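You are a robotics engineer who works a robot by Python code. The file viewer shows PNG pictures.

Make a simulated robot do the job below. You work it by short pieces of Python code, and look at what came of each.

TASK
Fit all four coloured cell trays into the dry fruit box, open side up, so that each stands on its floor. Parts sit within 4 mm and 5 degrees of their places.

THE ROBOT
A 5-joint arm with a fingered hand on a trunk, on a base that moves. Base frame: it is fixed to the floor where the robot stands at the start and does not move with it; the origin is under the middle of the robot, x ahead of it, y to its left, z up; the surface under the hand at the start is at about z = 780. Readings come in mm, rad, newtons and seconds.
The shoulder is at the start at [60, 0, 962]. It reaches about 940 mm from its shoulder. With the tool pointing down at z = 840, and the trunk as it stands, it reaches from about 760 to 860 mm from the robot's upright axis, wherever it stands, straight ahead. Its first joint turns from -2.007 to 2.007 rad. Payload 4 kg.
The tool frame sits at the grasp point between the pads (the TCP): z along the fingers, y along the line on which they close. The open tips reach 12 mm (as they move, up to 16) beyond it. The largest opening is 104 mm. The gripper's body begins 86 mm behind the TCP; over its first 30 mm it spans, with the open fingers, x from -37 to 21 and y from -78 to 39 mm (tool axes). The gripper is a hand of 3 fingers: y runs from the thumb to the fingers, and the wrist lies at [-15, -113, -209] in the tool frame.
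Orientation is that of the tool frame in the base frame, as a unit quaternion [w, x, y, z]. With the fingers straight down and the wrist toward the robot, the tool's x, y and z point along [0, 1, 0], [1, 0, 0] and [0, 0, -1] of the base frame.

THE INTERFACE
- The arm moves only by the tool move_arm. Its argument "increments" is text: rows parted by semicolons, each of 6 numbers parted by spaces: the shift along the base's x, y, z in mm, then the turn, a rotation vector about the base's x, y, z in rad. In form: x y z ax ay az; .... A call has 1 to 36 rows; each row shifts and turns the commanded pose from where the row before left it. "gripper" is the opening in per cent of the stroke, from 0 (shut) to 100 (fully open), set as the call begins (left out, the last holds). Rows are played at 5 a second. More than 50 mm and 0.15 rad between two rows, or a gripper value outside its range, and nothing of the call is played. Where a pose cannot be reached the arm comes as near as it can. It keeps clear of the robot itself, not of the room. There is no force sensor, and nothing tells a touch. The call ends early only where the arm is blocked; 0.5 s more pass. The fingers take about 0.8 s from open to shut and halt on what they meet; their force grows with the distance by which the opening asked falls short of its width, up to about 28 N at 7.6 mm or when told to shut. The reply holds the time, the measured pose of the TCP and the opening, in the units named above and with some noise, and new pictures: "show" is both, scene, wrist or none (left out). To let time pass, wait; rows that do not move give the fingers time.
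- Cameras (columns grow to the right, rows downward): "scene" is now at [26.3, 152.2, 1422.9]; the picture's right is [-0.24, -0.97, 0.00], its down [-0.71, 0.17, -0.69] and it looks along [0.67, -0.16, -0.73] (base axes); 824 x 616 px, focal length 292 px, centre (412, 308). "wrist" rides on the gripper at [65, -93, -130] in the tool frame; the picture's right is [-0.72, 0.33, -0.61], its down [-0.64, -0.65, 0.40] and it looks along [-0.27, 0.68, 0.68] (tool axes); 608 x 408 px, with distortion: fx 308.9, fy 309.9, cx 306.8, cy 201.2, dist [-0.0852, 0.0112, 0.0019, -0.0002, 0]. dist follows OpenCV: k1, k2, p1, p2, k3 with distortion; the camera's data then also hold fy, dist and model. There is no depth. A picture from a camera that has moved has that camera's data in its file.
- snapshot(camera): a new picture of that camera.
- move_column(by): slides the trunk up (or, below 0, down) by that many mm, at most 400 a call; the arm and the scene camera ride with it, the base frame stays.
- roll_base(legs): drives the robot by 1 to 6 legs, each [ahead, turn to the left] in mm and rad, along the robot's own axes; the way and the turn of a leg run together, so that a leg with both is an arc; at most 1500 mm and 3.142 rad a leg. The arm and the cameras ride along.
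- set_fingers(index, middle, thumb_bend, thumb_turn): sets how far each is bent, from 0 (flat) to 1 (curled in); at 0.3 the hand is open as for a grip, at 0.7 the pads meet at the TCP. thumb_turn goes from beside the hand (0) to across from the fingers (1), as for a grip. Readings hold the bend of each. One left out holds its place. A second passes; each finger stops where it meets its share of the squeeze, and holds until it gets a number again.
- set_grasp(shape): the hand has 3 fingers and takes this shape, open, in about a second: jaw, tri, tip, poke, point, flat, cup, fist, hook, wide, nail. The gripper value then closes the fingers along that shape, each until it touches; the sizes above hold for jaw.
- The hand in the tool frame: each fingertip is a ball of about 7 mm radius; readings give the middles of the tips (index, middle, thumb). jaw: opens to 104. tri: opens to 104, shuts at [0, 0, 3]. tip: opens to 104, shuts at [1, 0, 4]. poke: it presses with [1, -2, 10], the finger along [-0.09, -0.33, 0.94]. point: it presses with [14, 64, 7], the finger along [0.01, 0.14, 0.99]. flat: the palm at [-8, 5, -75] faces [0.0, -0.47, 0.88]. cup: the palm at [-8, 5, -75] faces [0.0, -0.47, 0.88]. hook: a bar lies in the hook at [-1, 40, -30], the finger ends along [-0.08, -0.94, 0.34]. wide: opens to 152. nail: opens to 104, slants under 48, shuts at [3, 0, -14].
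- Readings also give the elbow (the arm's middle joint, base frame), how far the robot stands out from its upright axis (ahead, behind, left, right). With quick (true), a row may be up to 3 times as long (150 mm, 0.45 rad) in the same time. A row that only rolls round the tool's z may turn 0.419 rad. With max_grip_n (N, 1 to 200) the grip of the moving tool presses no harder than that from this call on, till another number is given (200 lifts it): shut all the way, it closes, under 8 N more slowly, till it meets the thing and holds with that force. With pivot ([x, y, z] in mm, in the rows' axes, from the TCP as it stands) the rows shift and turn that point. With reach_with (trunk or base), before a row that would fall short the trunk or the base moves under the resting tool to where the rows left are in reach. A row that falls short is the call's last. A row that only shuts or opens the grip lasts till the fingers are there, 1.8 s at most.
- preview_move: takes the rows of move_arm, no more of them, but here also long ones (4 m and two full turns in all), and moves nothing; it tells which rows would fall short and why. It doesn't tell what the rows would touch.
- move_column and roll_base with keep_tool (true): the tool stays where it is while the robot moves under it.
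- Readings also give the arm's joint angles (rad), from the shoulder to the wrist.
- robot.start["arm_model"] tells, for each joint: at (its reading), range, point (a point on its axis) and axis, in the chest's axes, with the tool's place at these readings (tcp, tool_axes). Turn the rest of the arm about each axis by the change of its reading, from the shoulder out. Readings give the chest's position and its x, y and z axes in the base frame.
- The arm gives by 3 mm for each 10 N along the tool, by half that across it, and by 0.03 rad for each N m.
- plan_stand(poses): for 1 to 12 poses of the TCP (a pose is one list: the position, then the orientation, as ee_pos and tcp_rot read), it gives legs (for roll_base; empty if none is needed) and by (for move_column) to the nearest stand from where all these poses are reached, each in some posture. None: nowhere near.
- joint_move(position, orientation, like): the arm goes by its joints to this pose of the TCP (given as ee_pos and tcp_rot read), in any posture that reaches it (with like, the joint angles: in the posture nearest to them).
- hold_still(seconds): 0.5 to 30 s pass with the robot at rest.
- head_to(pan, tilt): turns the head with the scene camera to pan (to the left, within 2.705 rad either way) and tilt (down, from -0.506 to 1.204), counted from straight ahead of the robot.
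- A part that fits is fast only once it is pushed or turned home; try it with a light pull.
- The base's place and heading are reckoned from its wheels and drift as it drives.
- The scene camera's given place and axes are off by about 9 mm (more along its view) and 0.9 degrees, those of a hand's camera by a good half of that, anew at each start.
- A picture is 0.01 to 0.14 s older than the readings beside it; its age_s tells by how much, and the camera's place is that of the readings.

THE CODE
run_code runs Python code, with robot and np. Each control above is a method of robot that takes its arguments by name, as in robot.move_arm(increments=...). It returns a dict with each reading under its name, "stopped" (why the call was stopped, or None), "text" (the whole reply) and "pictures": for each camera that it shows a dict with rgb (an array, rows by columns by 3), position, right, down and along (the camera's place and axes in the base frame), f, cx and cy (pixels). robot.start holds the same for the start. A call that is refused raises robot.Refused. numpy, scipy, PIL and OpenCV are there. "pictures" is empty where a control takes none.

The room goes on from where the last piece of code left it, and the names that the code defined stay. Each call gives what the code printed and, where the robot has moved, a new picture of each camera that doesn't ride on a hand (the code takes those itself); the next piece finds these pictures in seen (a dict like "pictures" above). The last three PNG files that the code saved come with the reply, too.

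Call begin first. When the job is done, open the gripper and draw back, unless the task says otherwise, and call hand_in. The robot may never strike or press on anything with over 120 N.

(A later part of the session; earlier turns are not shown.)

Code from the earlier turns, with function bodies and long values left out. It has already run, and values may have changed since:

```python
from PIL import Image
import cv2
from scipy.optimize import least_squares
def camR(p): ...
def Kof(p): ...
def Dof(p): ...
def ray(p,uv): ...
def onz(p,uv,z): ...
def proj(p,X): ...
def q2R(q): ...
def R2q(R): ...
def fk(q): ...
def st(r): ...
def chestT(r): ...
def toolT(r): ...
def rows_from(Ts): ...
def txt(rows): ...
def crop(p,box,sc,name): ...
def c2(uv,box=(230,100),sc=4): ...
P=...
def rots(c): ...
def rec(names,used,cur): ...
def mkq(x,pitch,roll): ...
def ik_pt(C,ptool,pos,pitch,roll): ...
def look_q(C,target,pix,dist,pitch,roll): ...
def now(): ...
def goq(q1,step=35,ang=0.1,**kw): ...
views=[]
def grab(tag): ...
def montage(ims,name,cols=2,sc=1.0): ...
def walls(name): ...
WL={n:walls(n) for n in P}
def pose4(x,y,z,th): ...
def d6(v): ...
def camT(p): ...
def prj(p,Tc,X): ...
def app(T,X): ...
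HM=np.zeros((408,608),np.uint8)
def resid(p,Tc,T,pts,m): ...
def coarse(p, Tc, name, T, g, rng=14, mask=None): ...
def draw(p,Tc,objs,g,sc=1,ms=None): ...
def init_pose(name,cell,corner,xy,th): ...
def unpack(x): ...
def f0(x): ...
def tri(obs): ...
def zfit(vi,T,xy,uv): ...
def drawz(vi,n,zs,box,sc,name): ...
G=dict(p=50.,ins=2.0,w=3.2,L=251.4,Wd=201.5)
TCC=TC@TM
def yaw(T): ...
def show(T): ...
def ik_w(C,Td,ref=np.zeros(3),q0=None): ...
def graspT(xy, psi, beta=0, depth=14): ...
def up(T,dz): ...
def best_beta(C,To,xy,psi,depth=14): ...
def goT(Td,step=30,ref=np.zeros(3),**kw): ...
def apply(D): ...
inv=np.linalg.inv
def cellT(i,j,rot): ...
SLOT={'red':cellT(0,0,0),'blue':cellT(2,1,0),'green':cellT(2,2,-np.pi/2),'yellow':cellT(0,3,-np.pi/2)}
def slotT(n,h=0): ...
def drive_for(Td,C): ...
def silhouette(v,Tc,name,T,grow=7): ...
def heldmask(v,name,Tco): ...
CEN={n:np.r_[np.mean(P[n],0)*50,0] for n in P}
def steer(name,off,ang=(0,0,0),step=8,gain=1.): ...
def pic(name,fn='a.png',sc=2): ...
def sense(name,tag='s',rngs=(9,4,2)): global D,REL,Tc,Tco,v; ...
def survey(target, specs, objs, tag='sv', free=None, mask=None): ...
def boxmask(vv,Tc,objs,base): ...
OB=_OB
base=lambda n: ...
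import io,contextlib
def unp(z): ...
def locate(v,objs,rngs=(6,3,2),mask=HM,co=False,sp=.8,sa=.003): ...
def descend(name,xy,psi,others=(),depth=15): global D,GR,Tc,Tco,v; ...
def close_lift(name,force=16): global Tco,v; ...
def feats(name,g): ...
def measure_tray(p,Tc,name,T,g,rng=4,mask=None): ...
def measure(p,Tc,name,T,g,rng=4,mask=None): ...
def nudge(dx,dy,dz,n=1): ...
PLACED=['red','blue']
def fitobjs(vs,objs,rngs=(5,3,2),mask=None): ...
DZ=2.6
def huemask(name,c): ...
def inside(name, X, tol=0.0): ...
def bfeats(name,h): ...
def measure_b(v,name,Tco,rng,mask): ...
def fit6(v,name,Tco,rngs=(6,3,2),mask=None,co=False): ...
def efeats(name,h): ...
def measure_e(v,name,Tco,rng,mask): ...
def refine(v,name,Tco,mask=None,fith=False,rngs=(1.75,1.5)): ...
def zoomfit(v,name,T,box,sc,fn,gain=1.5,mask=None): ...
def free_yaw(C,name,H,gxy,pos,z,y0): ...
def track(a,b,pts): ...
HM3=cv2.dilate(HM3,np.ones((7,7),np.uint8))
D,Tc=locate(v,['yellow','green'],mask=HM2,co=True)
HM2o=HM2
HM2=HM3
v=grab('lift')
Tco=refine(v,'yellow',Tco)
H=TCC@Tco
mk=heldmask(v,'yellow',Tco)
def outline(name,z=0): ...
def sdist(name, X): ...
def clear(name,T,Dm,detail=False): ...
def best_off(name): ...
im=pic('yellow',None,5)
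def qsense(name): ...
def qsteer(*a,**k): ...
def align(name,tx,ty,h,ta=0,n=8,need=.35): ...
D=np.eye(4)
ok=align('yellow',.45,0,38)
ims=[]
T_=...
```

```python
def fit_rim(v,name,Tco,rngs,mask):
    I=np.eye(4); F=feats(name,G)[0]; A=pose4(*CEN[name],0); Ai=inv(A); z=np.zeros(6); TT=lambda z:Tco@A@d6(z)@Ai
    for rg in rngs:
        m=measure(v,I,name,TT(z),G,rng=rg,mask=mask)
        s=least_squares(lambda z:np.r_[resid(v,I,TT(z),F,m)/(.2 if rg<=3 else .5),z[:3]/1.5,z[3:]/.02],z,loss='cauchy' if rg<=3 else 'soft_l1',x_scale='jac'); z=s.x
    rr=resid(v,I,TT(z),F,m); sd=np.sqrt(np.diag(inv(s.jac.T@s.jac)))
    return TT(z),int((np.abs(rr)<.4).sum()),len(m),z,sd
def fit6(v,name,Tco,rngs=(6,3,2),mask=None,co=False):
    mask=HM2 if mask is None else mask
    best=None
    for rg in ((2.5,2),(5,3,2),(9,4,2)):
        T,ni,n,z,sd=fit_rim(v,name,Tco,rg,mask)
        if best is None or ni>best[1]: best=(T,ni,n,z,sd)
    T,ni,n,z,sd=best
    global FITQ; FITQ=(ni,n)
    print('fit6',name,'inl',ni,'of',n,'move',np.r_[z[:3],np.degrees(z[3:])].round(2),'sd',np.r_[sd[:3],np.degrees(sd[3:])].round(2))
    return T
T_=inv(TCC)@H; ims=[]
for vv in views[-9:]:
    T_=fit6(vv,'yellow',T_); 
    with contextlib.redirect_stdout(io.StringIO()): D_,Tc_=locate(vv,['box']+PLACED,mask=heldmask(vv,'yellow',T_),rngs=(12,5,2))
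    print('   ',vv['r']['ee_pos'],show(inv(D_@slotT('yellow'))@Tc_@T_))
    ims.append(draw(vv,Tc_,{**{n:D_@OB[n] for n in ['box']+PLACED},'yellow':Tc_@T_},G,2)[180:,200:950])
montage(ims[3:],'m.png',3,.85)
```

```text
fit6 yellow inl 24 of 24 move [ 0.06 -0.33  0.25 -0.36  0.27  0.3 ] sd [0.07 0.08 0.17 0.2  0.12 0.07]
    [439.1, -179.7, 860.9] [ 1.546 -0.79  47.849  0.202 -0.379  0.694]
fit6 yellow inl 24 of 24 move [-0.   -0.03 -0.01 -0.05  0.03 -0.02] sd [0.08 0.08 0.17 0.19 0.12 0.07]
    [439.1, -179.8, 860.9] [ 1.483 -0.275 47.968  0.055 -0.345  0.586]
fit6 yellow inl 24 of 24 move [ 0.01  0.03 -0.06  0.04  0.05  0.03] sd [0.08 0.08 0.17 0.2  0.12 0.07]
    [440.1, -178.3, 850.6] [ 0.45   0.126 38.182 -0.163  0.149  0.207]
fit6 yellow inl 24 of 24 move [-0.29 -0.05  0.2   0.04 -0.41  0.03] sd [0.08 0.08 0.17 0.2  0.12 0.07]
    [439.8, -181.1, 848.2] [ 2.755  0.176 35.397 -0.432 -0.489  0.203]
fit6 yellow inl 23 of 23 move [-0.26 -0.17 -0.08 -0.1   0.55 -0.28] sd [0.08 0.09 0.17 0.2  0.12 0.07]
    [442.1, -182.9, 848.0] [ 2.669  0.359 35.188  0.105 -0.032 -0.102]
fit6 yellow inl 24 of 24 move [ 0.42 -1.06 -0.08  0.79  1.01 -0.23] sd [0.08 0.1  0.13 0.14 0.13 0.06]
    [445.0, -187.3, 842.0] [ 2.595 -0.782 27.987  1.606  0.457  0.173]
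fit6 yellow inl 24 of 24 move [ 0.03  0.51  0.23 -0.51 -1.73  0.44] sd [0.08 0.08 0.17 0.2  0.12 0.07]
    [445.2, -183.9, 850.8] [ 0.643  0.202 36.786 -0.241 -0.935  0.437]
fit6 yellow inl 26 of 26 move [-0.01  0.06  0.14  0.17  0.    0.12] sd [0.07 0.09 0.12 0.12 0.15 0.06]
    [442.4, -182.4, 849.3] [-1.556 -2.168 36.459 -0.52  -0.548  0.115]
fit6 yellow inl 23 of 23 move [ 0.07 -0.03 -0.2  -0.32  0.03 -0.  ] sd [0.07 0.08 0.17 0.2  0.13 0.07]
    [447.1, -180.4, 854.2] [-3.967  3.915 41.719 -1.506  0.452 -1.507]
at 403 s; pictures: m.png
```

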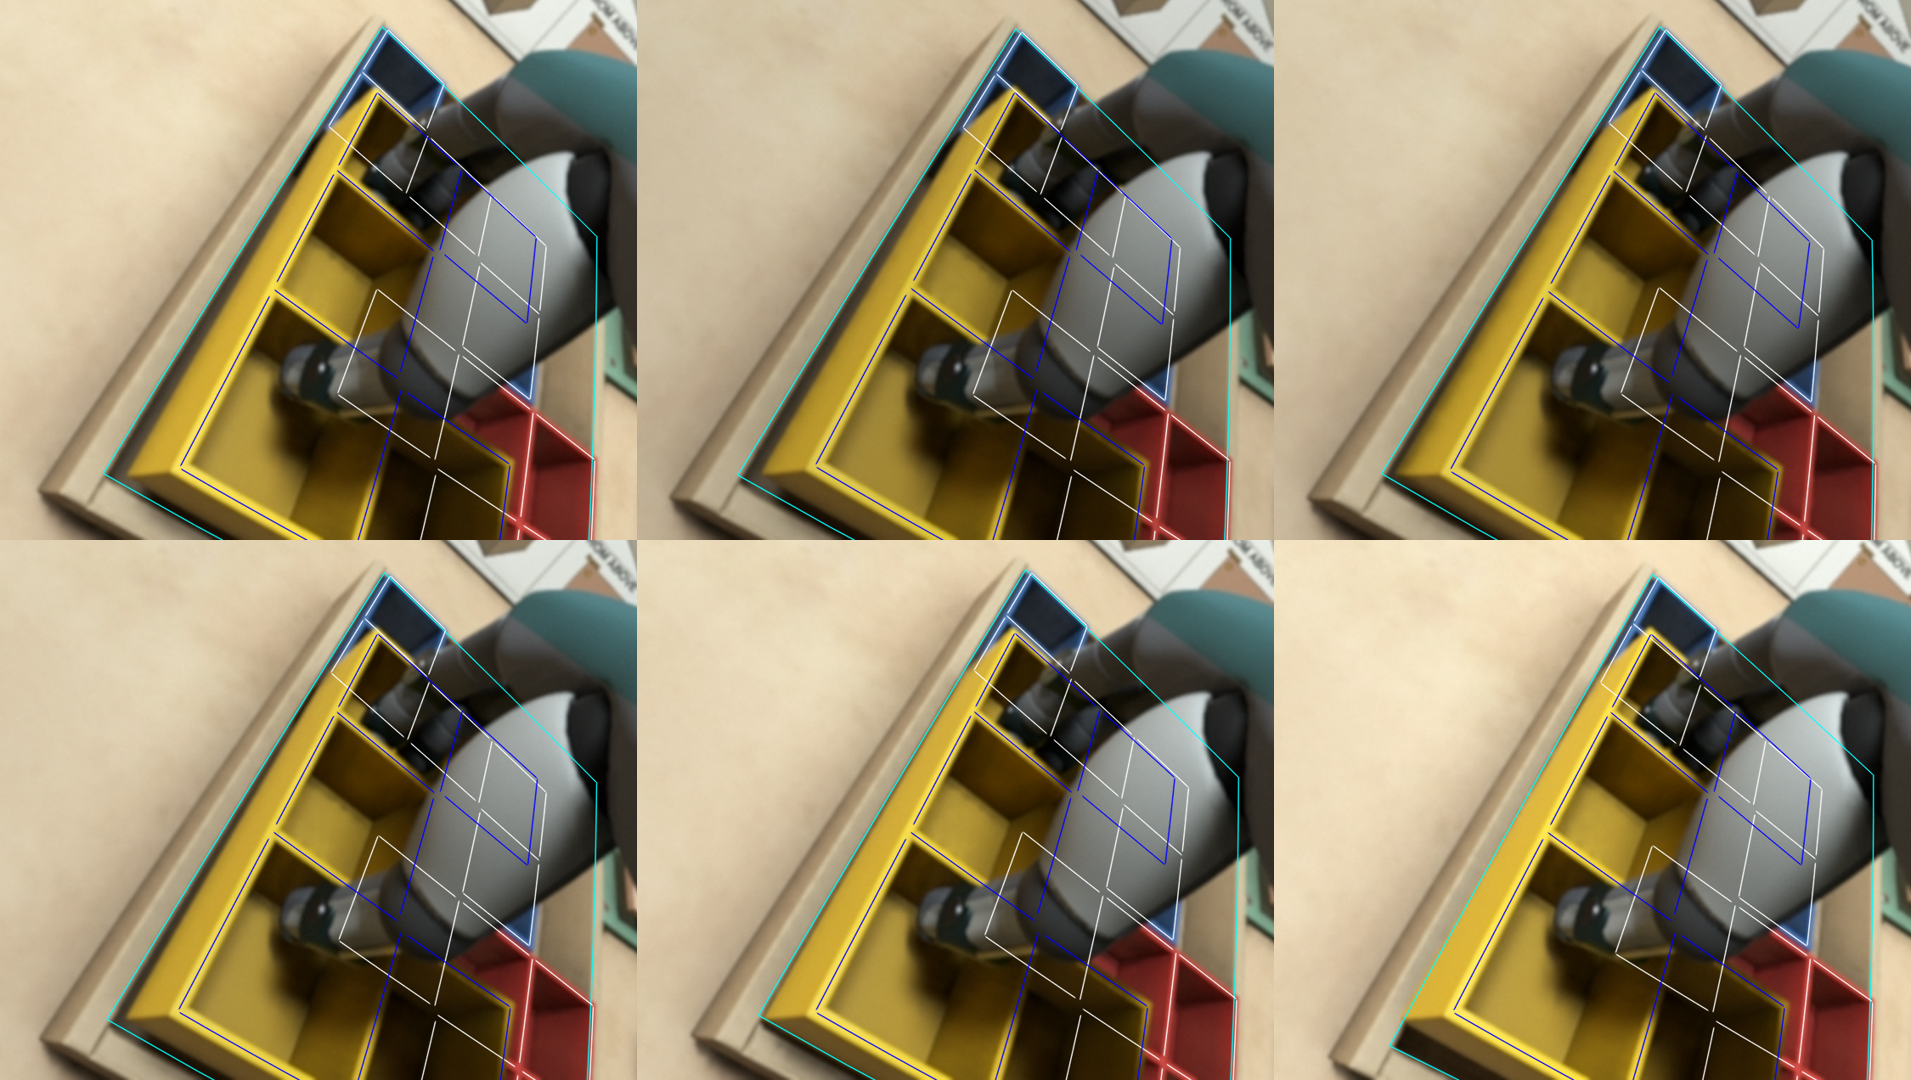

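```python
apply(D_); Tco=T_; H=TCC@Tco
r=now(); C=chestT(r); q=np.array(r['joint angles']); vs=[]
robot.move_arm(increments='0 0 15 0 0 0')
for off in [(0,-110,75),(45,-125,85),(-35,-70,75)]:
    Td=slotT('yellow')@inv(H); q1,ok=ik_pt(C,np.zeros(3),Td[:3,3]+off,q[1]+q[3]+q[5],q[6]); assert ok
    goq(q1,step=15); v=grab('side'); Tco=fit6(v,'yellow',Tco); vs.append(v)
new,TV=fitobjs(vs,['box','red','blue'],rngs=(8,4,2),mask=heldmask(v,'yellow',Tco)); print(show(new['box']),show(OB['box']))
montage([draw(a,b,new,G,1.5) for a,b in zip(vs,TV)],'m.png')
```

```text
fit6 yellow inl 23 of 23 move [-0.4  -0.   -0.72  0.13  2.09 -1.06] sd [0.08 0.11 0.13 0.13 0.28 0.06]
fit6 yellow inl 25 of 25 move [ 0.2   0.09  0.09  0.06 -0.2   0.47] sd [0.08 0.11 0.14 0.15 0.28 0.06]
fit6 yellow inl 23 of 23 move [ 0.56  0.46  0.12 -0.08 -0.01  1.11] sd [0.08 0.1  0.13 0.13 0.27 0.06]
n [(0, 'box', 16), (0, 'red', 22), (0, 'blue', 55), (1, 'box', 9), (1, 'red', 21), (1, 'blue', 58), (2, 'box', 25), (2, 'red', 10), (2, 'blue', 33)] res 0.05915211264297214
red off [ 0.36 -0.78  0.31] yaw -0.28
blue off [ 0.83 -1.56  0.57] yaw -0.22
[ 485.249 -259.468  822.598    0.       0.      -3.88 ] [ 486.077 -258.823  822.549    0.       0.      -4.24 ]
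at 412 s; pictures: scene, m.png
```

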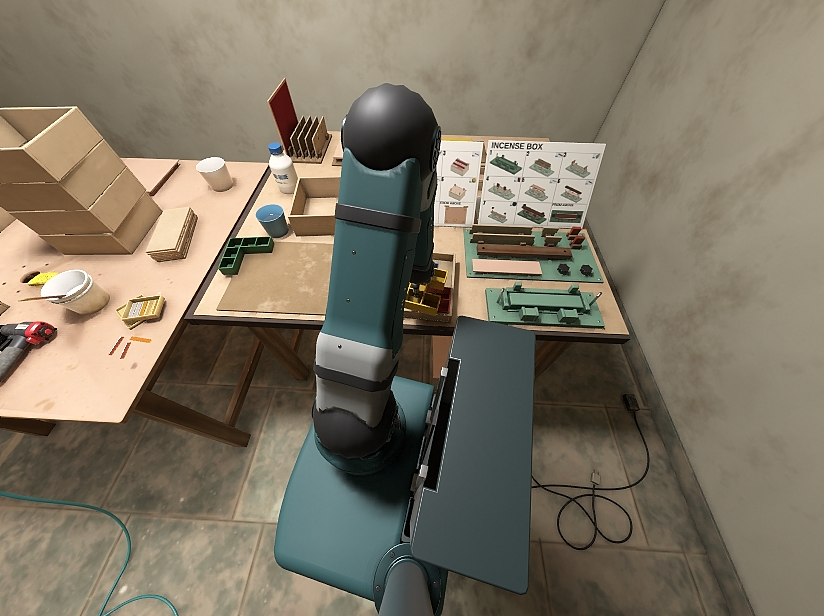

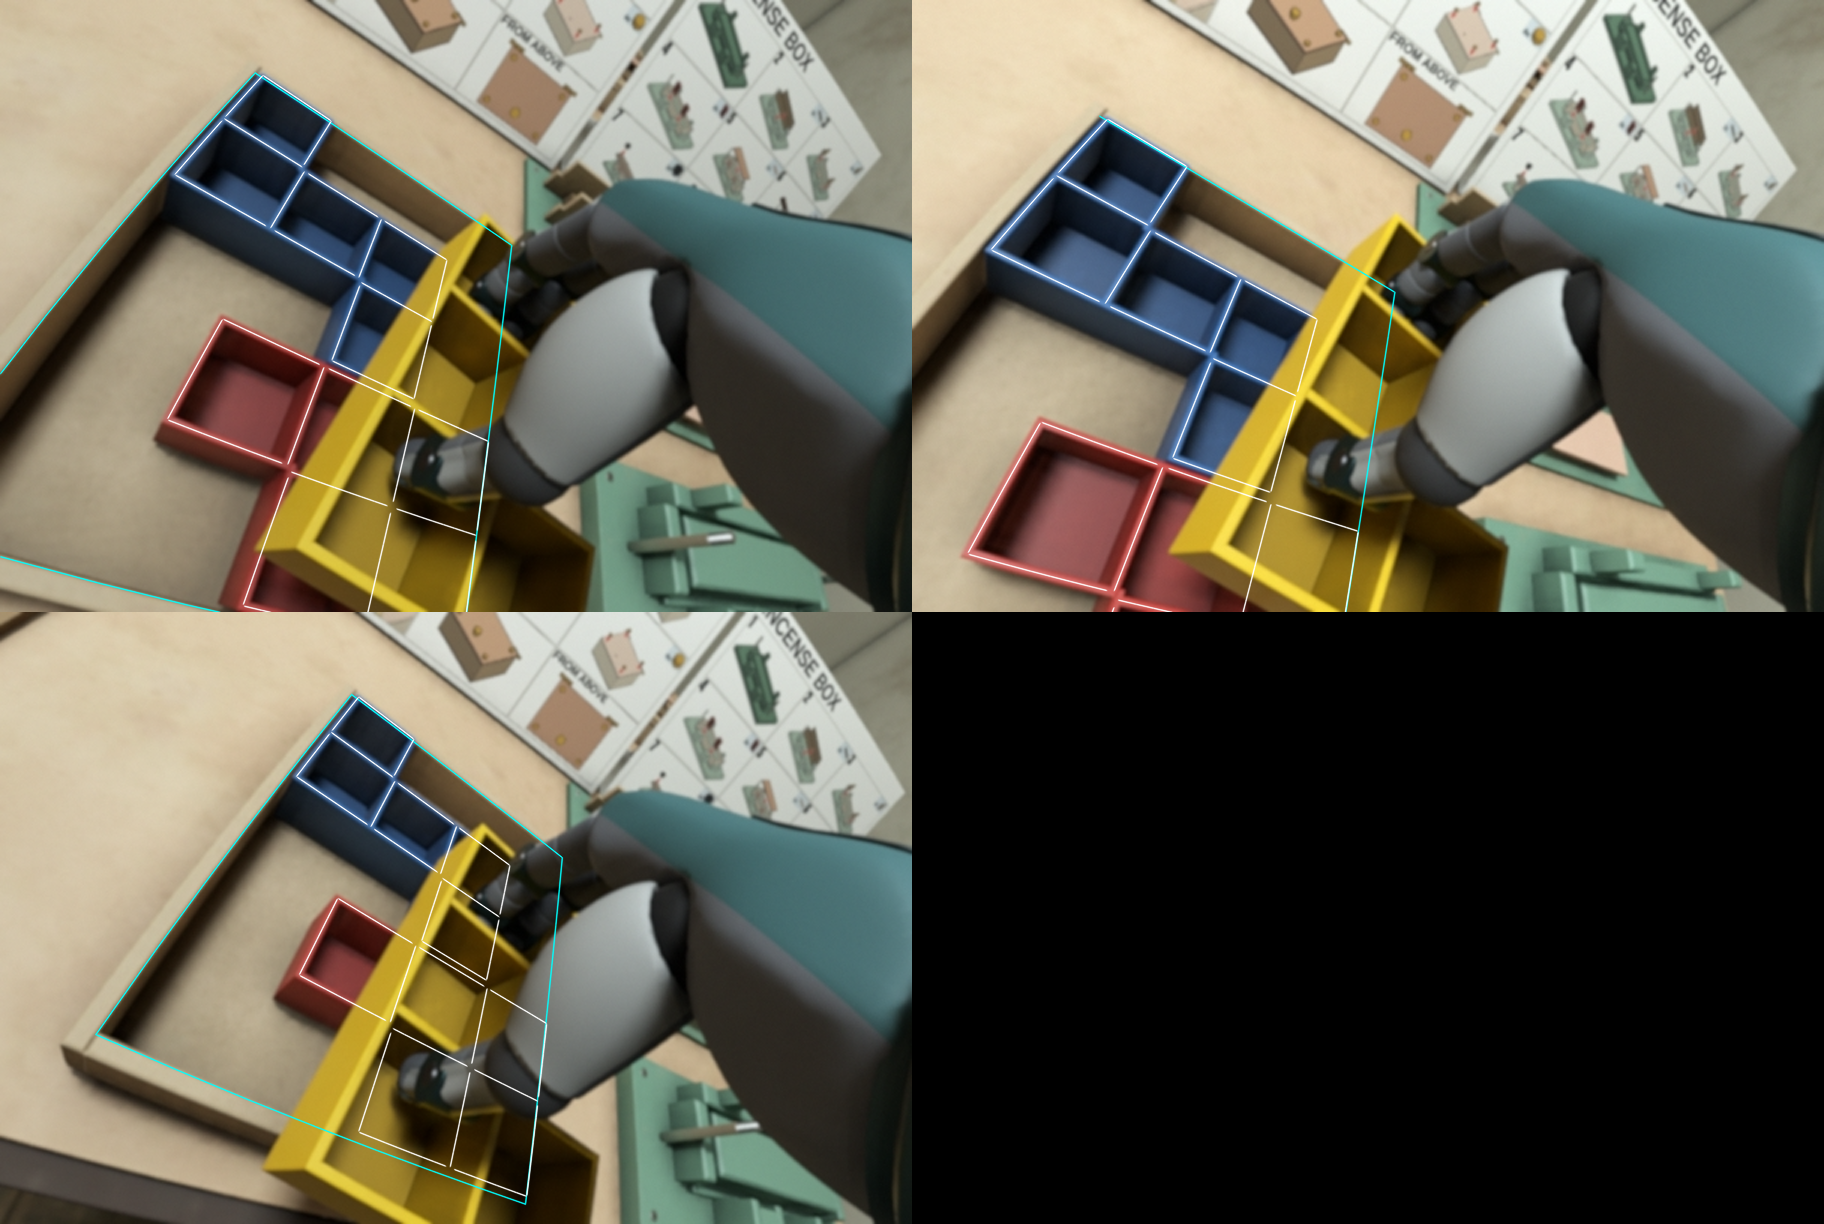

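```python
OB.update(new); bo=best_off('yellow'); print(bo)
H=TCC@Tco
goT(slotT('yellow',62)@inv(H),step=12)
D=np.eye(4); sense('yellow'); apply(D); D=np.eye(4)
def qsense(name):
    with contextlib.redirect_stdout(io.StringIO()): sense(name,rngs=(8,4,2))
    c=clear(name,Tc@Tco,D,True); print('t',v['r']['time'],'off',REL[:3].round(2),'deg',REL[3:].round(2),'clr',c,'z',v['r']['ee_pos'][2],FITQ,'box',(app(D,OB['box'][:3,3])[0]-OB['box'][:3,3])[:2].round(1)); return min(c.values())
qsense('yellow'); steer('yellow',(bo[1],bo[2],46),ang=(0,0,bo[3]),step=4); qsense('yellow'); pic('yellow');
```

```text
(np.float64(0.8390084030132882), np.float64(0.7499999999999989), np.float64(-0.9000000000000001), -0.3, array([1.97, 2.01, 0.94, 1.13]))
fit6 yellow inl 24 of 24 move [-0.44 -0.36 -0.1   0.05  0.19 -0.91] sd [0.09 0.11 0.14 0.15 0.15 0.07]
locate {'box': 17, 'red': 9, 'blue': 6} shift [1.   0.32] deg 0.01 cam [ 0.1 -0.  -0.1 -1.5  0.5 -1.7] res 0.11
>> t 414.9 off(box axes) [ 0.8   0.96 61.  ] deg [ 1.83 -0.33 -1.13] tcp [443.4, -185.1, 874.1] gap 43.7
t 415.4 off [ 0.84  0.96 60.96] deg [ 1.84 -0.33 -1.15] clr {'near': 1.27, 'left': -0.93, 'red': 0.21, 'blue': 0.41} z 874.1 (24, 24) box [-0. -0.]
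steer d [ -0.27  -1.54 -15.18] left tilt [ 1.11 -0.05]
t 417.2 off [-0.37 -1.28 45.62] deg [ 1.05  0.36 -0.46] clr {'near': 0.7, 'left': 2.2, 'red': -0.32, 'blue': 0.6} z 858.5 (22, 22) box [-1.2  0. ]
at 417 s; pictures: scene, a.png
```

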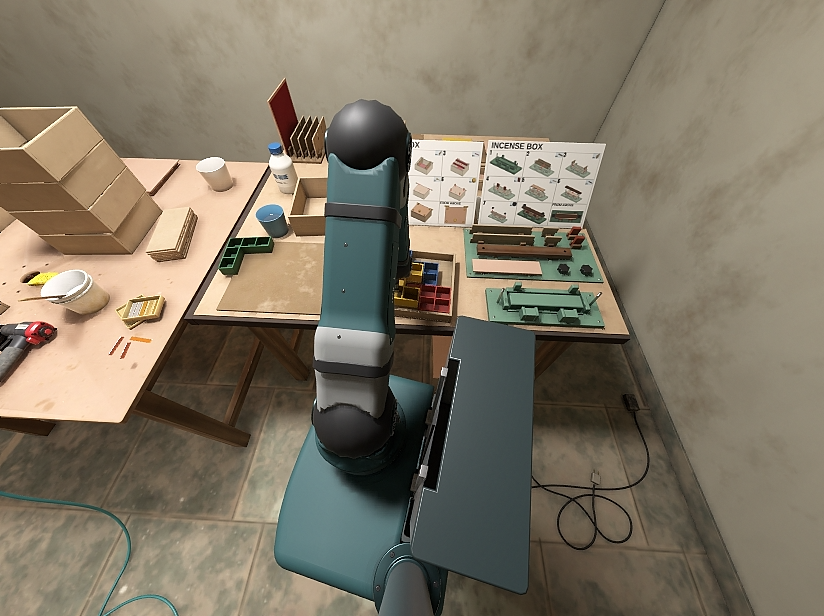

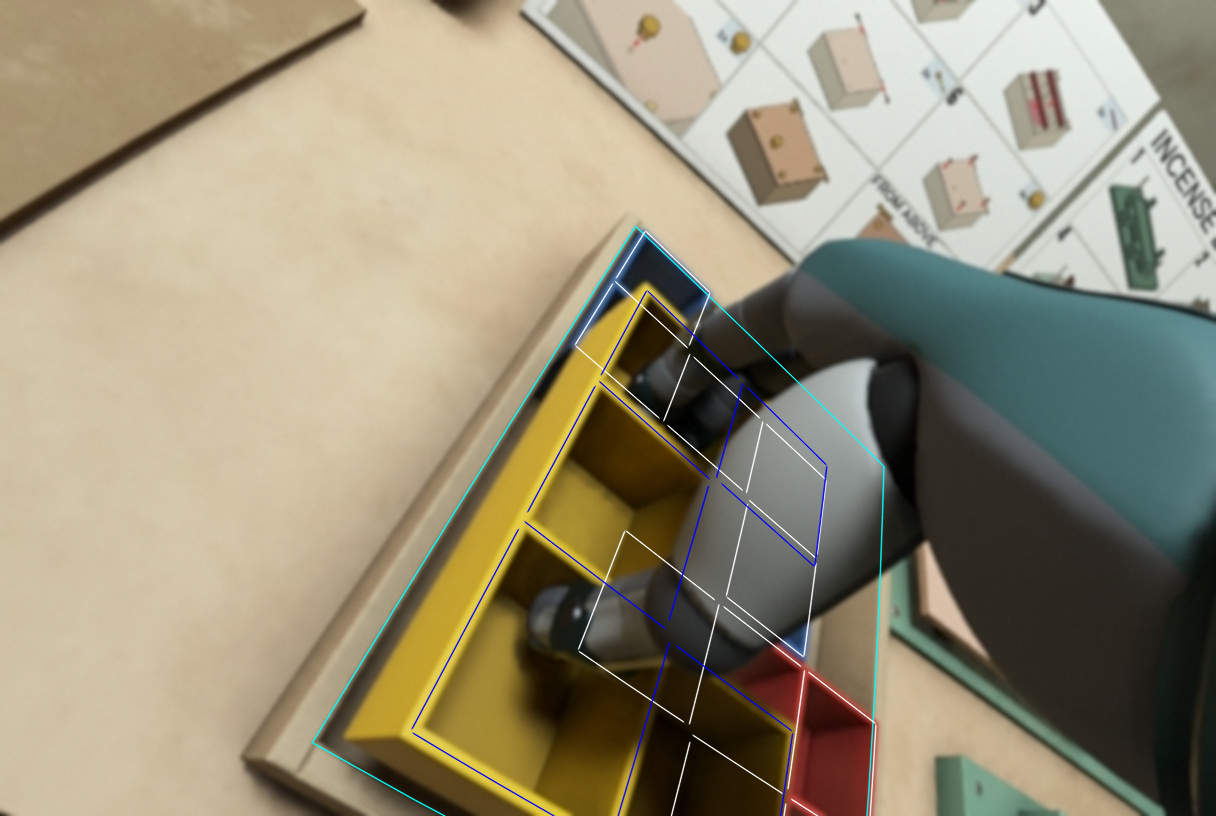

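```python
def align(name,tx,ty,h,ta=0,n=8,need=.4):
    for k in range(n):
        c=qsense(name)
        if FITQ[0]<15 or np.abs(REL[3:]).max()>2.5 or np.abs(REL[:2]).max()>4: print('odd fit'); return False
        if c>need and abs(REL[2]-h)<1.3: return True
        if k==n-1: break
        if abs(REL[5]-ta)>.35 or abs(REL[4])>.8: qsteer(name,(tx,ty,h),ang=(REL[3],REL[4]*.4,ta+(REL[5]-ta)*.2),step=3)
        else: nudge((tx-REL[0])*.8,(ty-REL[1])*.8,h-REL[2],max(1,int(abs(h-REL[2])/3)))
    return False
ok=align('yellow',.7,-.3,38.3,ta=-.2)
if ok:
    nudge(0,0,-6,2); qsense('yellow')
pic('yellow');
```

```text
t 417.7 off [-0.42 -1.26 45.62] deg [ 1.09  0.42 -0.46] clr {'near': 0.64, 'left': 2.18, 'red': -0.38, 'blue': 0.61} z 858.5 (22, 22) box [-1.2  0.1]
t 419.1 off [ 0.4  -0.61 38.83] deg [0.92 0.45 0.49] clr {'near': 1.53, 'left': 1.48, 'red': 0.28, 'blue': 0.89} z 851.2 (24, 24) box [-0.6 -0.3]
t 420.0 off [ 1.13 -0.27 38.34] deg [1.17 0.44 0.19] clr {'near': 2.48, 'left': 1.52, 'red': 0.22, 'blue': 0.44} z 852.2 (24, 24) box [-0.2 -1. ]
t 421.1 off [ 0.7   0.61 38.36] deg [ 1.5  -0.51 -1.44] clr {'near': 0.86, 'left': -0.96, 'red': -0.21, 'blue': 0.32} z 852.5 (24, 24) box [-0.5 -0.1]
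t 422.2 off [ 0.48 -0.62 38.71] deg [ 0.95  0.59 -0.78] clr {'near': 1.25, 'left': 1.13, 'red': 0.21, 'blue': 0.85} z 852.4 (22, 22) box [-1.3  0.2]
t 423.0 off [ 0.55 -0.2  38.16] deg [0.57 0.07 0.33] clr {'near': 1.79, 'left': 1.26, 'red': 0.66, 'blue': 0.88} z 852.6 (23, 23) box [0.2 0.9]
t 424.3 off [-0.24 -0.64 32.14] deg [ 0.48 -0.13  0.37] clr {'near': 0.98, 'left': 1.66, 'red': 0.04, 'blue': 1.63} z 845.1 (25, 25) box [-0.9 -1. ]
at 424 s; pictures: scene, a.png
```

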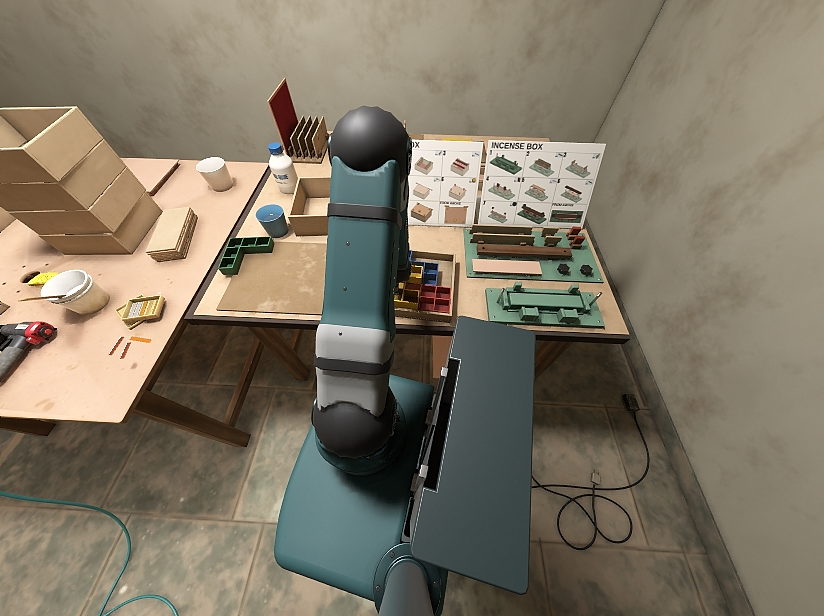

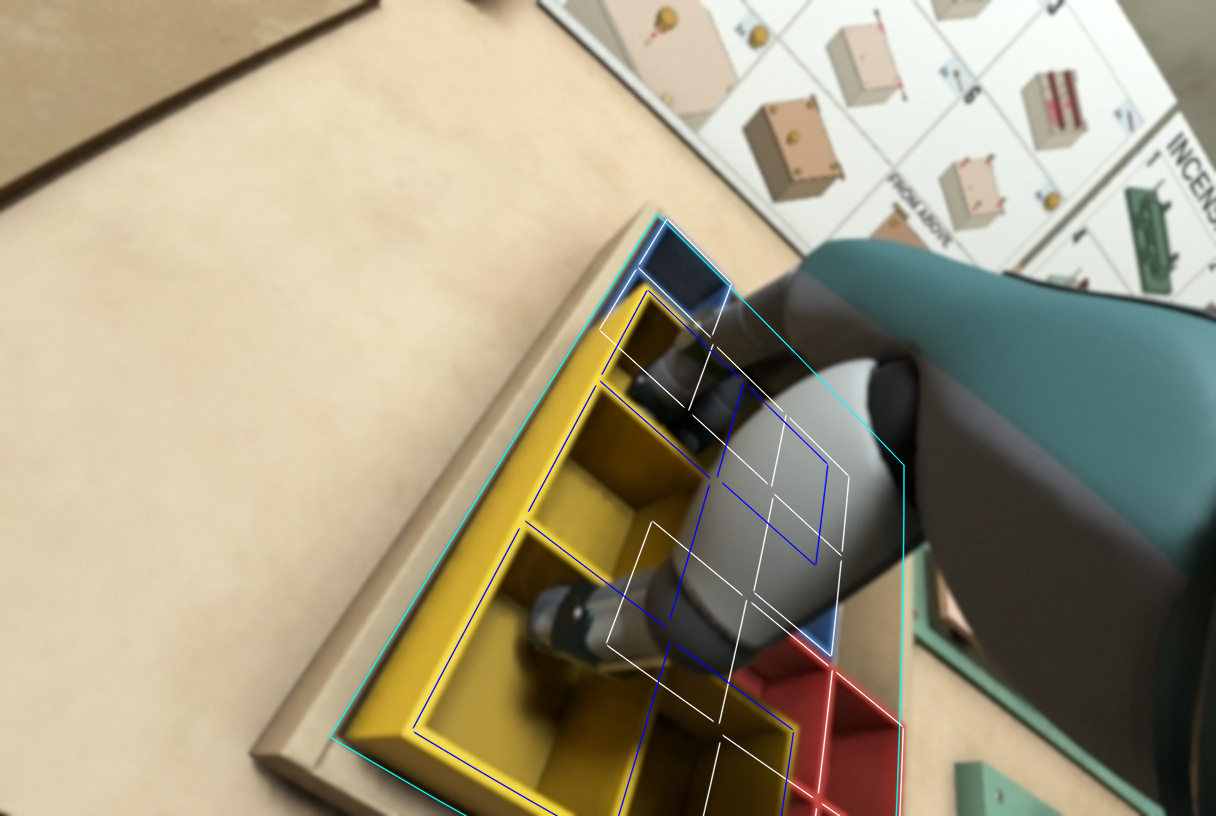

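```python
def sink(name,tx,ty,hend=1.2):
    for k in range(10):
        h0=REL[2]; dz=min(5.5,h0-hend+.3)
        if dz<.7: return True
        nudge(np.clip((tx-REL[0])*.5,-.5,.5),np.clip((ty-REL[1])*.5,-.5,.5),-dz,2); qsense(name)
        if FITQ[0]<15 or np.abs(REL[3:]).max()>2.5: print('odd'); return False
        if h0-REL[2]<dz*.5 and REL[2]>2: print('held up'); return False
        if REL[2]<hend+.4: return True
print(sink('yellow',.4,0)); pic('yellow');
```

```text
t 425.5 off [ 0.24 -0.55 26.11] deg [0.41 0.04 0.33] clr {'near': 1.48, 'left': 1.63, 'red': 0.51, 'blue': 1.19} z 839.2 (23, 23) box [-0.2 -0. ]
t 426.7 off [ 1.09 -0.23 21.1 ] deg [0.57 0.   0.25] clr {'near': 2.39, 'left': 1.41, 'red': 0.2, 'blue': 0.42} z 833.7 (23, 23) box [0.8 0.1]
t 428.1 off [ 0.32 -1.56 15.85] deg [ 0.07 -0.18  0.56] clr {'near': 1.39, 'left': 2.33, 'red': -0.68, 'blue': 0.89} z 828.0 (24, 25) box [0.6 0.3]
t 429.2 off [ 0.38 -0.09  9.95] deg [0.34 0.22 0.53] clr {'near': 1.47, 'left': 0.9, 'red': 0.63, 'blue': 0.86} z 822.3 (23, 24) box [-0.1 -0. ]
t 430.4 off [0.67 0.02 5.06] deg [ 0.33 -0.03  0.53] clr {'near': 1.76, 'left': 0.79, 'red': 0.35, 'blue': 0.58} z 817.9 (25, 26) box [ 0.4 -0.8]
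t 431.6 off [ 0.44 -0.2   0.68] deg [0.08 0.14 0.53] clr {'near': 1.53, 'left': 1.02, 'red': 0.58, 'blue': 0.81} z 812.0 (26, 27) box [ 0.1 -1.1]
True
at 432 s; pictures: scene, a.png
```

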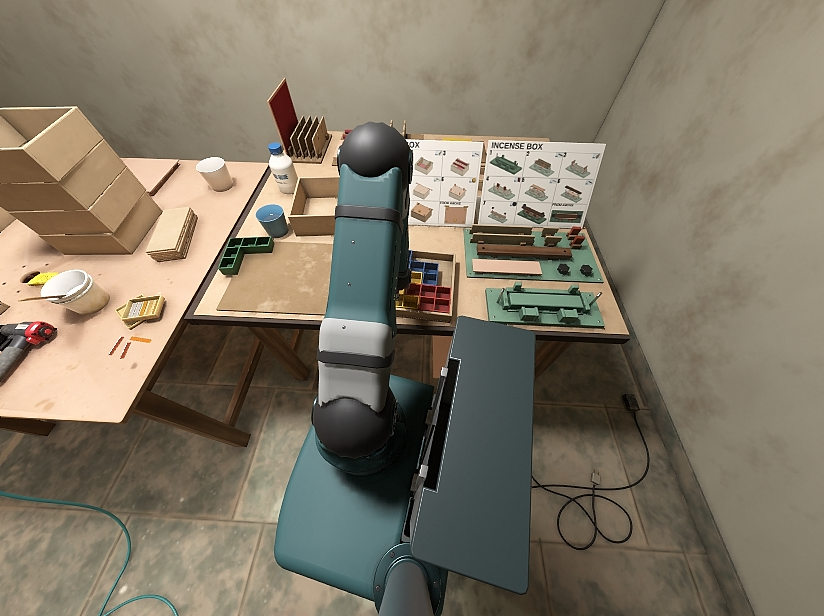

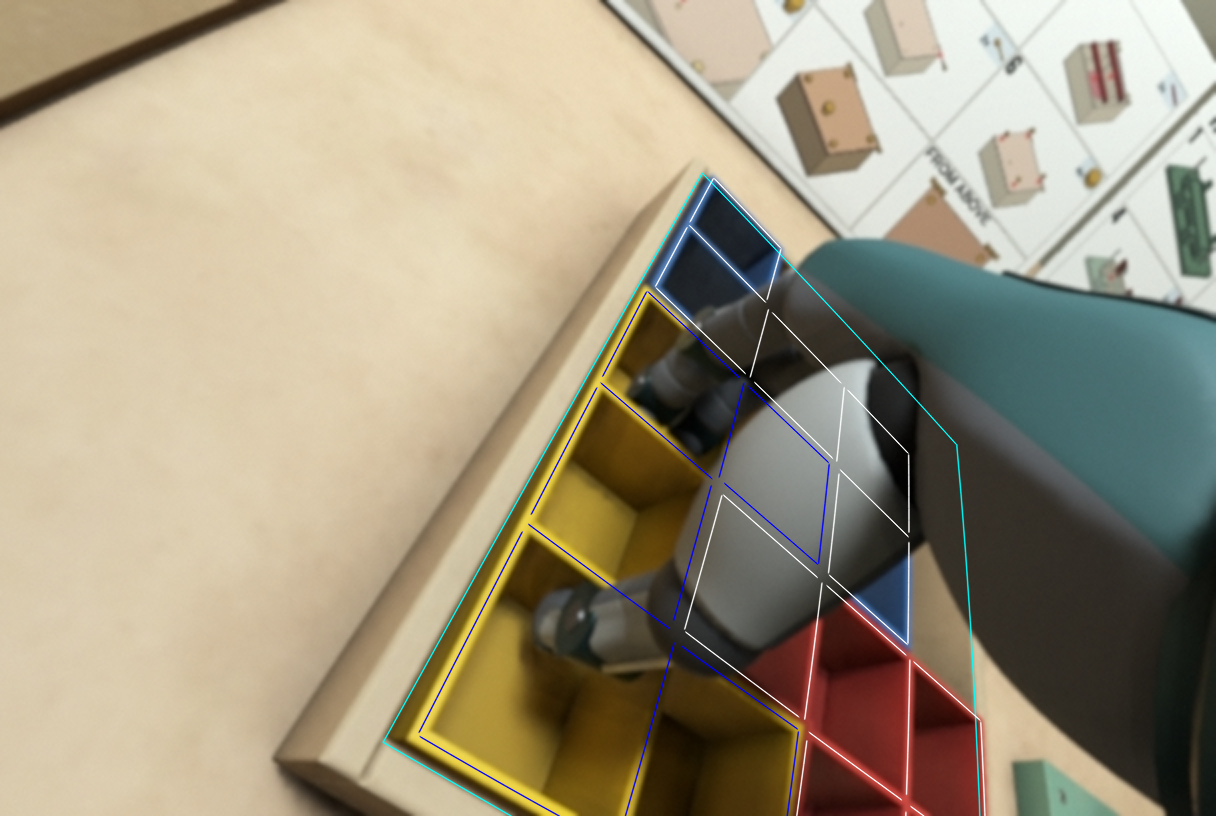

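```python
nudge(-.9,.8,0); qsense('yellow')
apply(D); OB['yellow']=slotT('yellow')
r=robot.move_arm(increments='0 0 0 0 0 0;0 0 0 0 0 0',gripper=62); print(r['finger_gap'])
r=robot.move_arm(increments='0 0 10 0 0 0;0 0 20 0 0 0;0 0 30 0 0 0;0 0 30 0 0 0')
PLACED=['red','blue','yellow']; HM2=HM2o
vs=survey(OB['box'][:3,3]+[0,0,0],[(np.pi,-.5,(160,190),290),(np.pi,-2.1,(160,190),290),(np.pi,1.1,(160,190),290)],None)
new,TV=fitobjs(vs,['box']+PLACED); print(show(new['box']),show(OB['box']))
montage([draw(a,b,new,G,1.5) for a,b in zip(vs,TV)],'m.png')
```

```text
t 433.2 off [-0.57  0.75  0.54] deg [-0.04  0.07  0.03] clr {'near': 0.91, 'left': 0.72, 'red': -0.33, 'blue': 2.29} z 813.3 (26, 26) box [-0.  -0.9]
65.9
n [(0, 'box', 14), (0, 'red', 75), (0, 'blue', 80), (0, 'yellow', 69), (1, 'box', 20), (1, 'red', 73), (1, 'blue', 58), (1, 'yellow', 72), (2, 'box', 19), (2, 'red', 66), (2, 'blue', 70), (2, 'yellow', 80)] res 0.08689191303419216
red off [ 0.62 -1.11 -0.21] yaw 0.02
blue off [ 1.03 -1.6   0.12] yaw -0.07
yellow off [-0.23  0.36  0.02] yaw 0.33
[ 485.632 -259.874  822.662    0.       0.      -3.955] [ 486.197 -260.087  822.598    0.       0.      -3.574]
at 454 s; pictures: scene, m.png
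```

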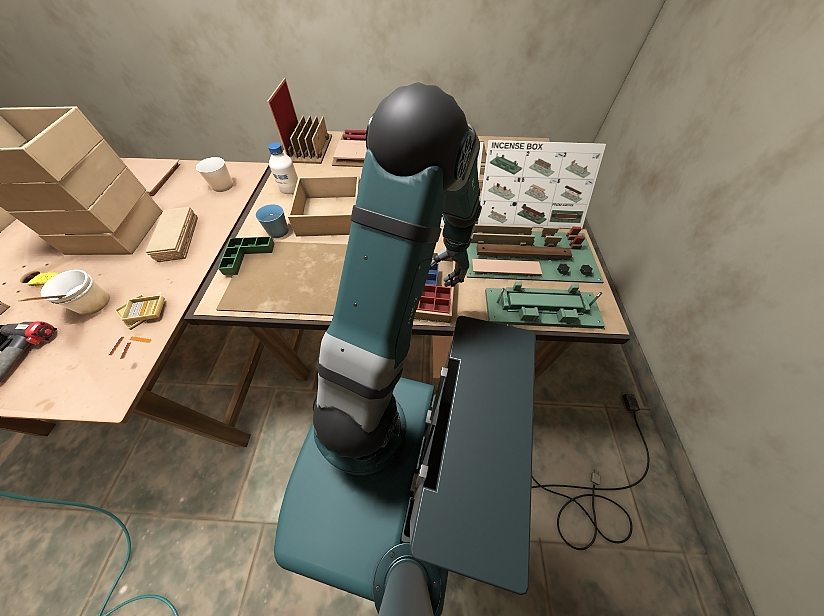

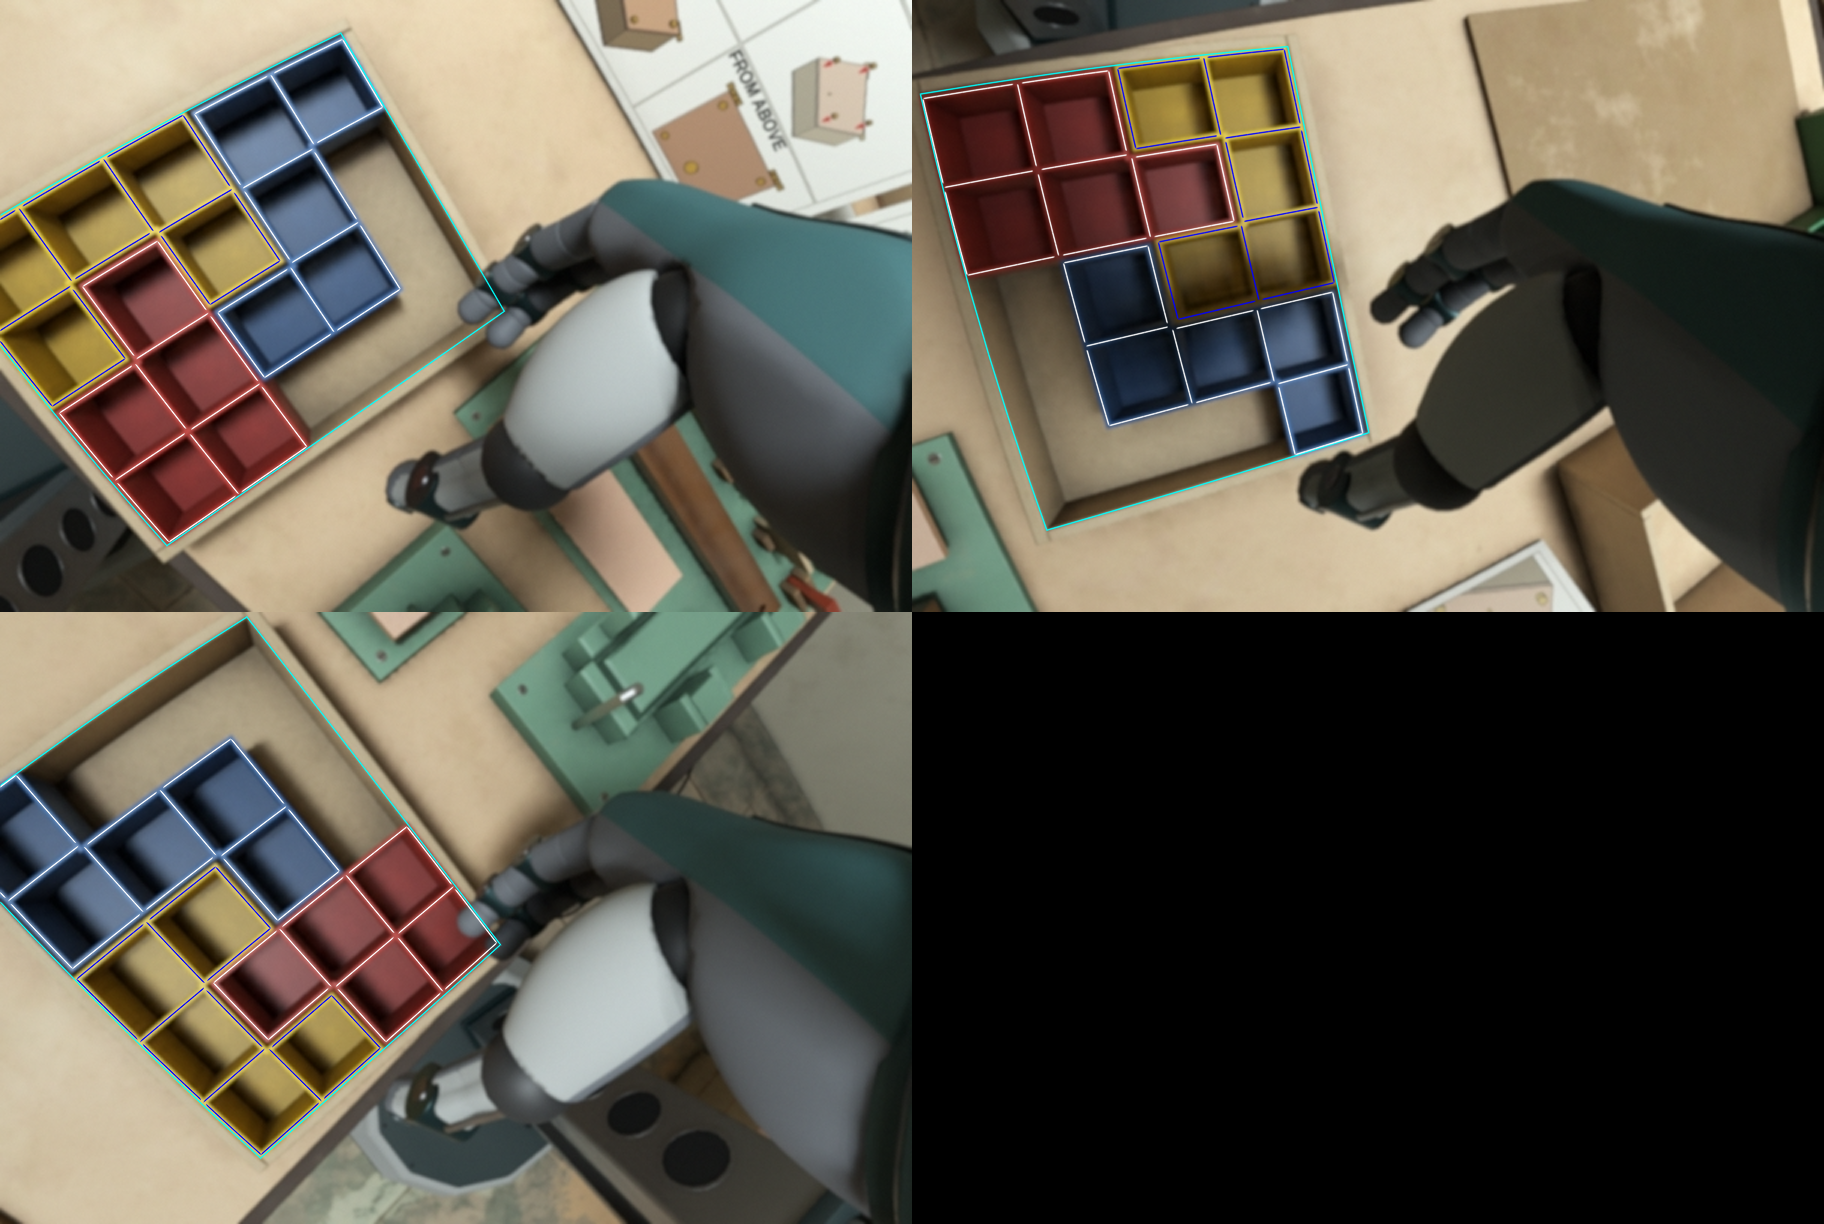

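```python
OB.update(new); print(best_off('green'))
def boxpose(xy,z,psi=0):
    r=now(); C=chestT(r); b=best_beta(C,OB['box'],xy,psi,-z); return OB['box']@graspT(xy,psi,b,-z)
Tp=boxpose((72,24),45); goT(up(Tp,40),gripper=30); goT(Tp)
HM4=cv2.dilate(HM3|HM,np.ones((5,5),np.uint8))
def watch():
    global v,new,TV
    v=grab('w')
    with contextlib.redirect_stdout(io.StringIO()): new,TV=fitobjs([v],['box']+PLACED,rngs=(6,3,2),mask=HM4)
    B=new['box']; out={}
    for n in PLACED:
        S=up(B@SLOT[n],DZ); e=B[:3,:3].T@(app(new[n],CEN[n])[0]-app(S,CEN[n])[0]); out[n]=np.r_[e[:2],np.degrees(yaw(inv(S)@new[n]))].round(2)
    tool=TV[0]@inv(TCC); tips=app(inv(B)@tool,np.array(v['r']['fingertips']))
    print(out,'box',show(B)[[0,1,5]].round(1),'tips',tips.round(1).tolist()); return out,tips
o_,tips=watch()
goT(up(Tp,-52),step=10); o_,tips=watch()
Image.fromarray(draw(v,TV[0],new,G,2)).save('a.png')
```

```text
(np.float64(0.19610401898865368), np.float64(0.44999999999999907), np.float64(-1.05), 0, array([1.05, 0.45, 0.81, 0.36]))
{'red': array([ 0.68,  0.69, -0.31]), 'blue': array([ 0.68, -1.35, -0.34]), 'yellow': array([-0.19,  0.76,  0.21])} box [ 485.3 -261.3   -3.6] tips [[93.6, 29.9, 43.3], [92.5, 12.8, 43.8], [47.2, 24.7, 44.1]]
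{'red': array([ 0.62, -0.22,  0.01]), 'blue': array([ 0.44, -0.73, -0.11]), 'yellow': array([-0.57,  0.99,  0.43])} box [ 485.6 -260.8   -3.9] tips [[94.6, 31.4, -6.9], [93.5, 14.3, -6.4], [48.1, 26.3, -6.0]]
at 466 s; pictures: scene, a.png
```

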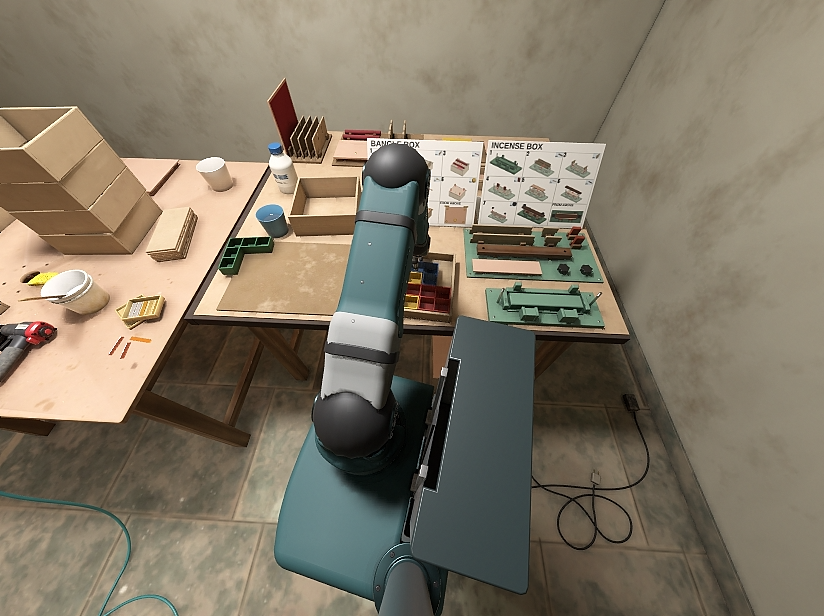

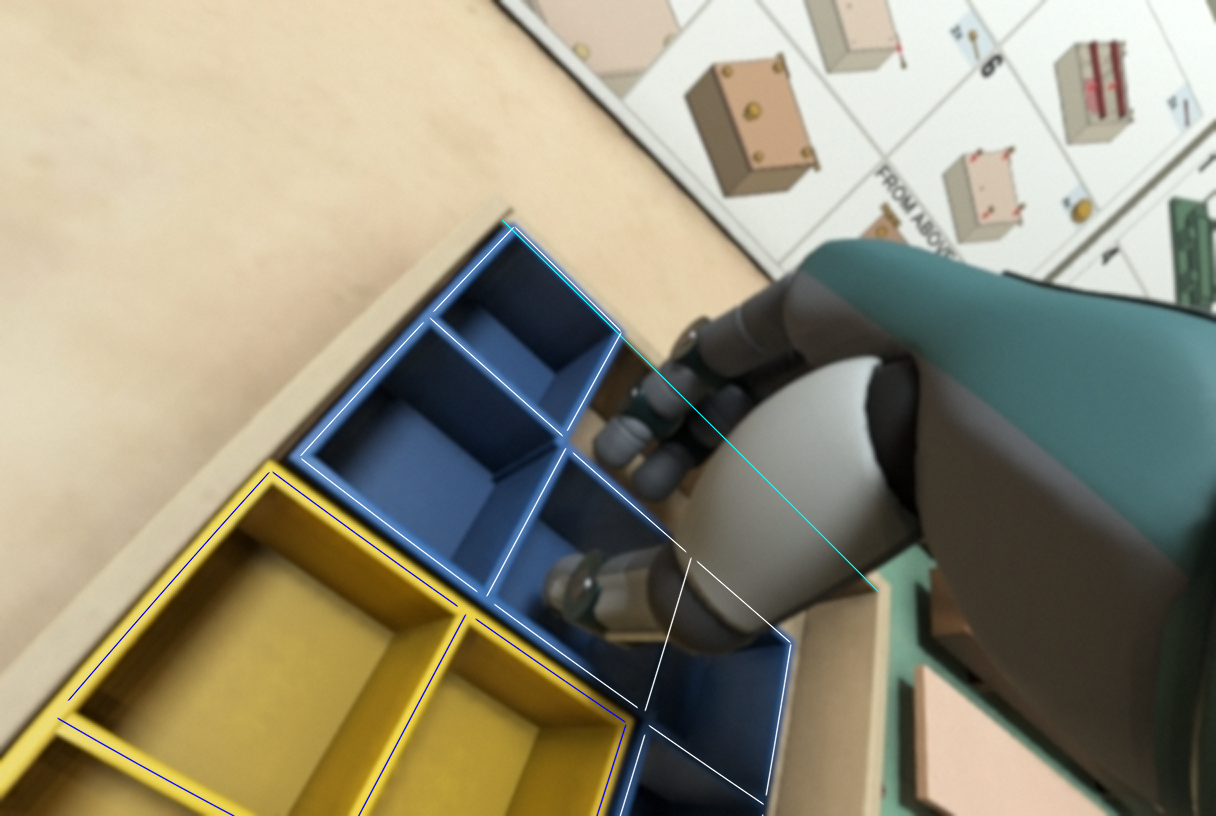

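```python
OB.update({'box':new['box']}); D=np.eye(4)
for n in PLACED: OB[n]=new[n]
y0=o_['blue'][1]
nudge(-2,7.5,0,3); o_,tips=watch()
for k in range(8):
    if o_['blue'][1]-y0>2.3: break
    nudge(0,1.0,0); o_,tips=watch()
Image.fromarray(draw(v,TV[0],new,G,2)).save('a.png')
```

```text
{'red': array([ 0.64, -1.94,  0.05]), 'blue': array([-0.4 , -1.67, -0.08]), 'yellow': array([-1.52,  0.15,  0.26])} box [ 485.7 -259.1   -4. ] tips [[91.7, 37.9, -7.2], [90.6, 20.8, -6.9], [45.3, 32.6, -6.4]]
{'red': array([ 0.55,  0.41, -0.09]), 'blue': array([ 0.05, -0.1 , -0.15]), 'yellow': array([-0.96,  1.87,  0.23])} box [ 485.5 -261.3   -3.8] tips [[92.0, 40.4, -6.4], [91.0, 23.3, -6.1], [45.6, 35.2, -5.6]]
{'red': array([ 0.49,  0.74, -0.19]), 'blue': array([ 0.14,  0.15, -0.25]), 'yellow': array([-0.86,  2.28,  0.13])} box [ 485.5 -261.5   -3.7] tips [[92.2, 40.9, -6.4], [91.1, 23.8, -6.0], [45.8, 35.7, -5.5]]
{'red': array([ 0.6 ,  1.07, -0.02]), 'blue': array([ 0.92,  0.7 , -0.14]), 'yellow': array([-0.06,  2.71,  0.27])} box [ 485.5 -262.    -3.9] tips [[92.9, 42.2, -6.1], [91.8, 25.1, -5.7], [46.4, 36.9, -5.2]]
{'red': array([ 0.44, -0.16, -0.29]), 'blue': array([ 0.79, -0.3 ,  0.17]), 'yellow': array([-0.34,  1.53, -0.11])} box [ 485.6 -260.5   -3.6] tips [[92.4, 42.4, -7.3], [91.3, 25.3, -7.0], [46.0, 37.2, -6.4]]
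{'red': array([ 0.37, -1.52, -0.39]), 'blue': array([ 1.2 , -1.28,  0.34]), 'yellow': array([0.19, 0.05, 0.06])} box [ 485.7 -259.    -3.5] tips [[92.0, 42.2, -8.3], [91.7, 24.6, -7.8], [46.4, 36.6, -7.2]]
{'red': array([ 0.42, -2.02, -0.31]), 'blue': array([ 2.11, -1.49,  0.48]), 'yellow': array([ 0.94, -0.21, -0.05])} box [ 485.7 -258.6   -3.6] tips [[94.2, 43.2, -7.4], [92.6, 26.0, -7.2], [47.3, 38.0, -6.6]]
{'red': array([ 0.53, -2.1 , -0.14]), 'blue': array([ 2.14, -1.19,  0.62]), 'yellow': array([ 1.01, -0.25,  0.11])} box [ 485.7 -258.7   -3.8] tips [[94.3, 43.8, -7.4], [92.7, 26.6, -7.2], [47.4, 38.4, -6.7]]
{'red': array([ 0.64, -0.03,  0.04]), 'blue': array([-0.22,  1.58,  0.35]), 'yellow': array([-0.79,  1.15,  0.59])} box [ 485.6 -261.    -4. ] tips [[90.4, 46.1, -6.7], [90.8, 29.0, -6.2], [45.4, 40.7, -5.8]]
at 476 s; pictures: scene, a.png
```

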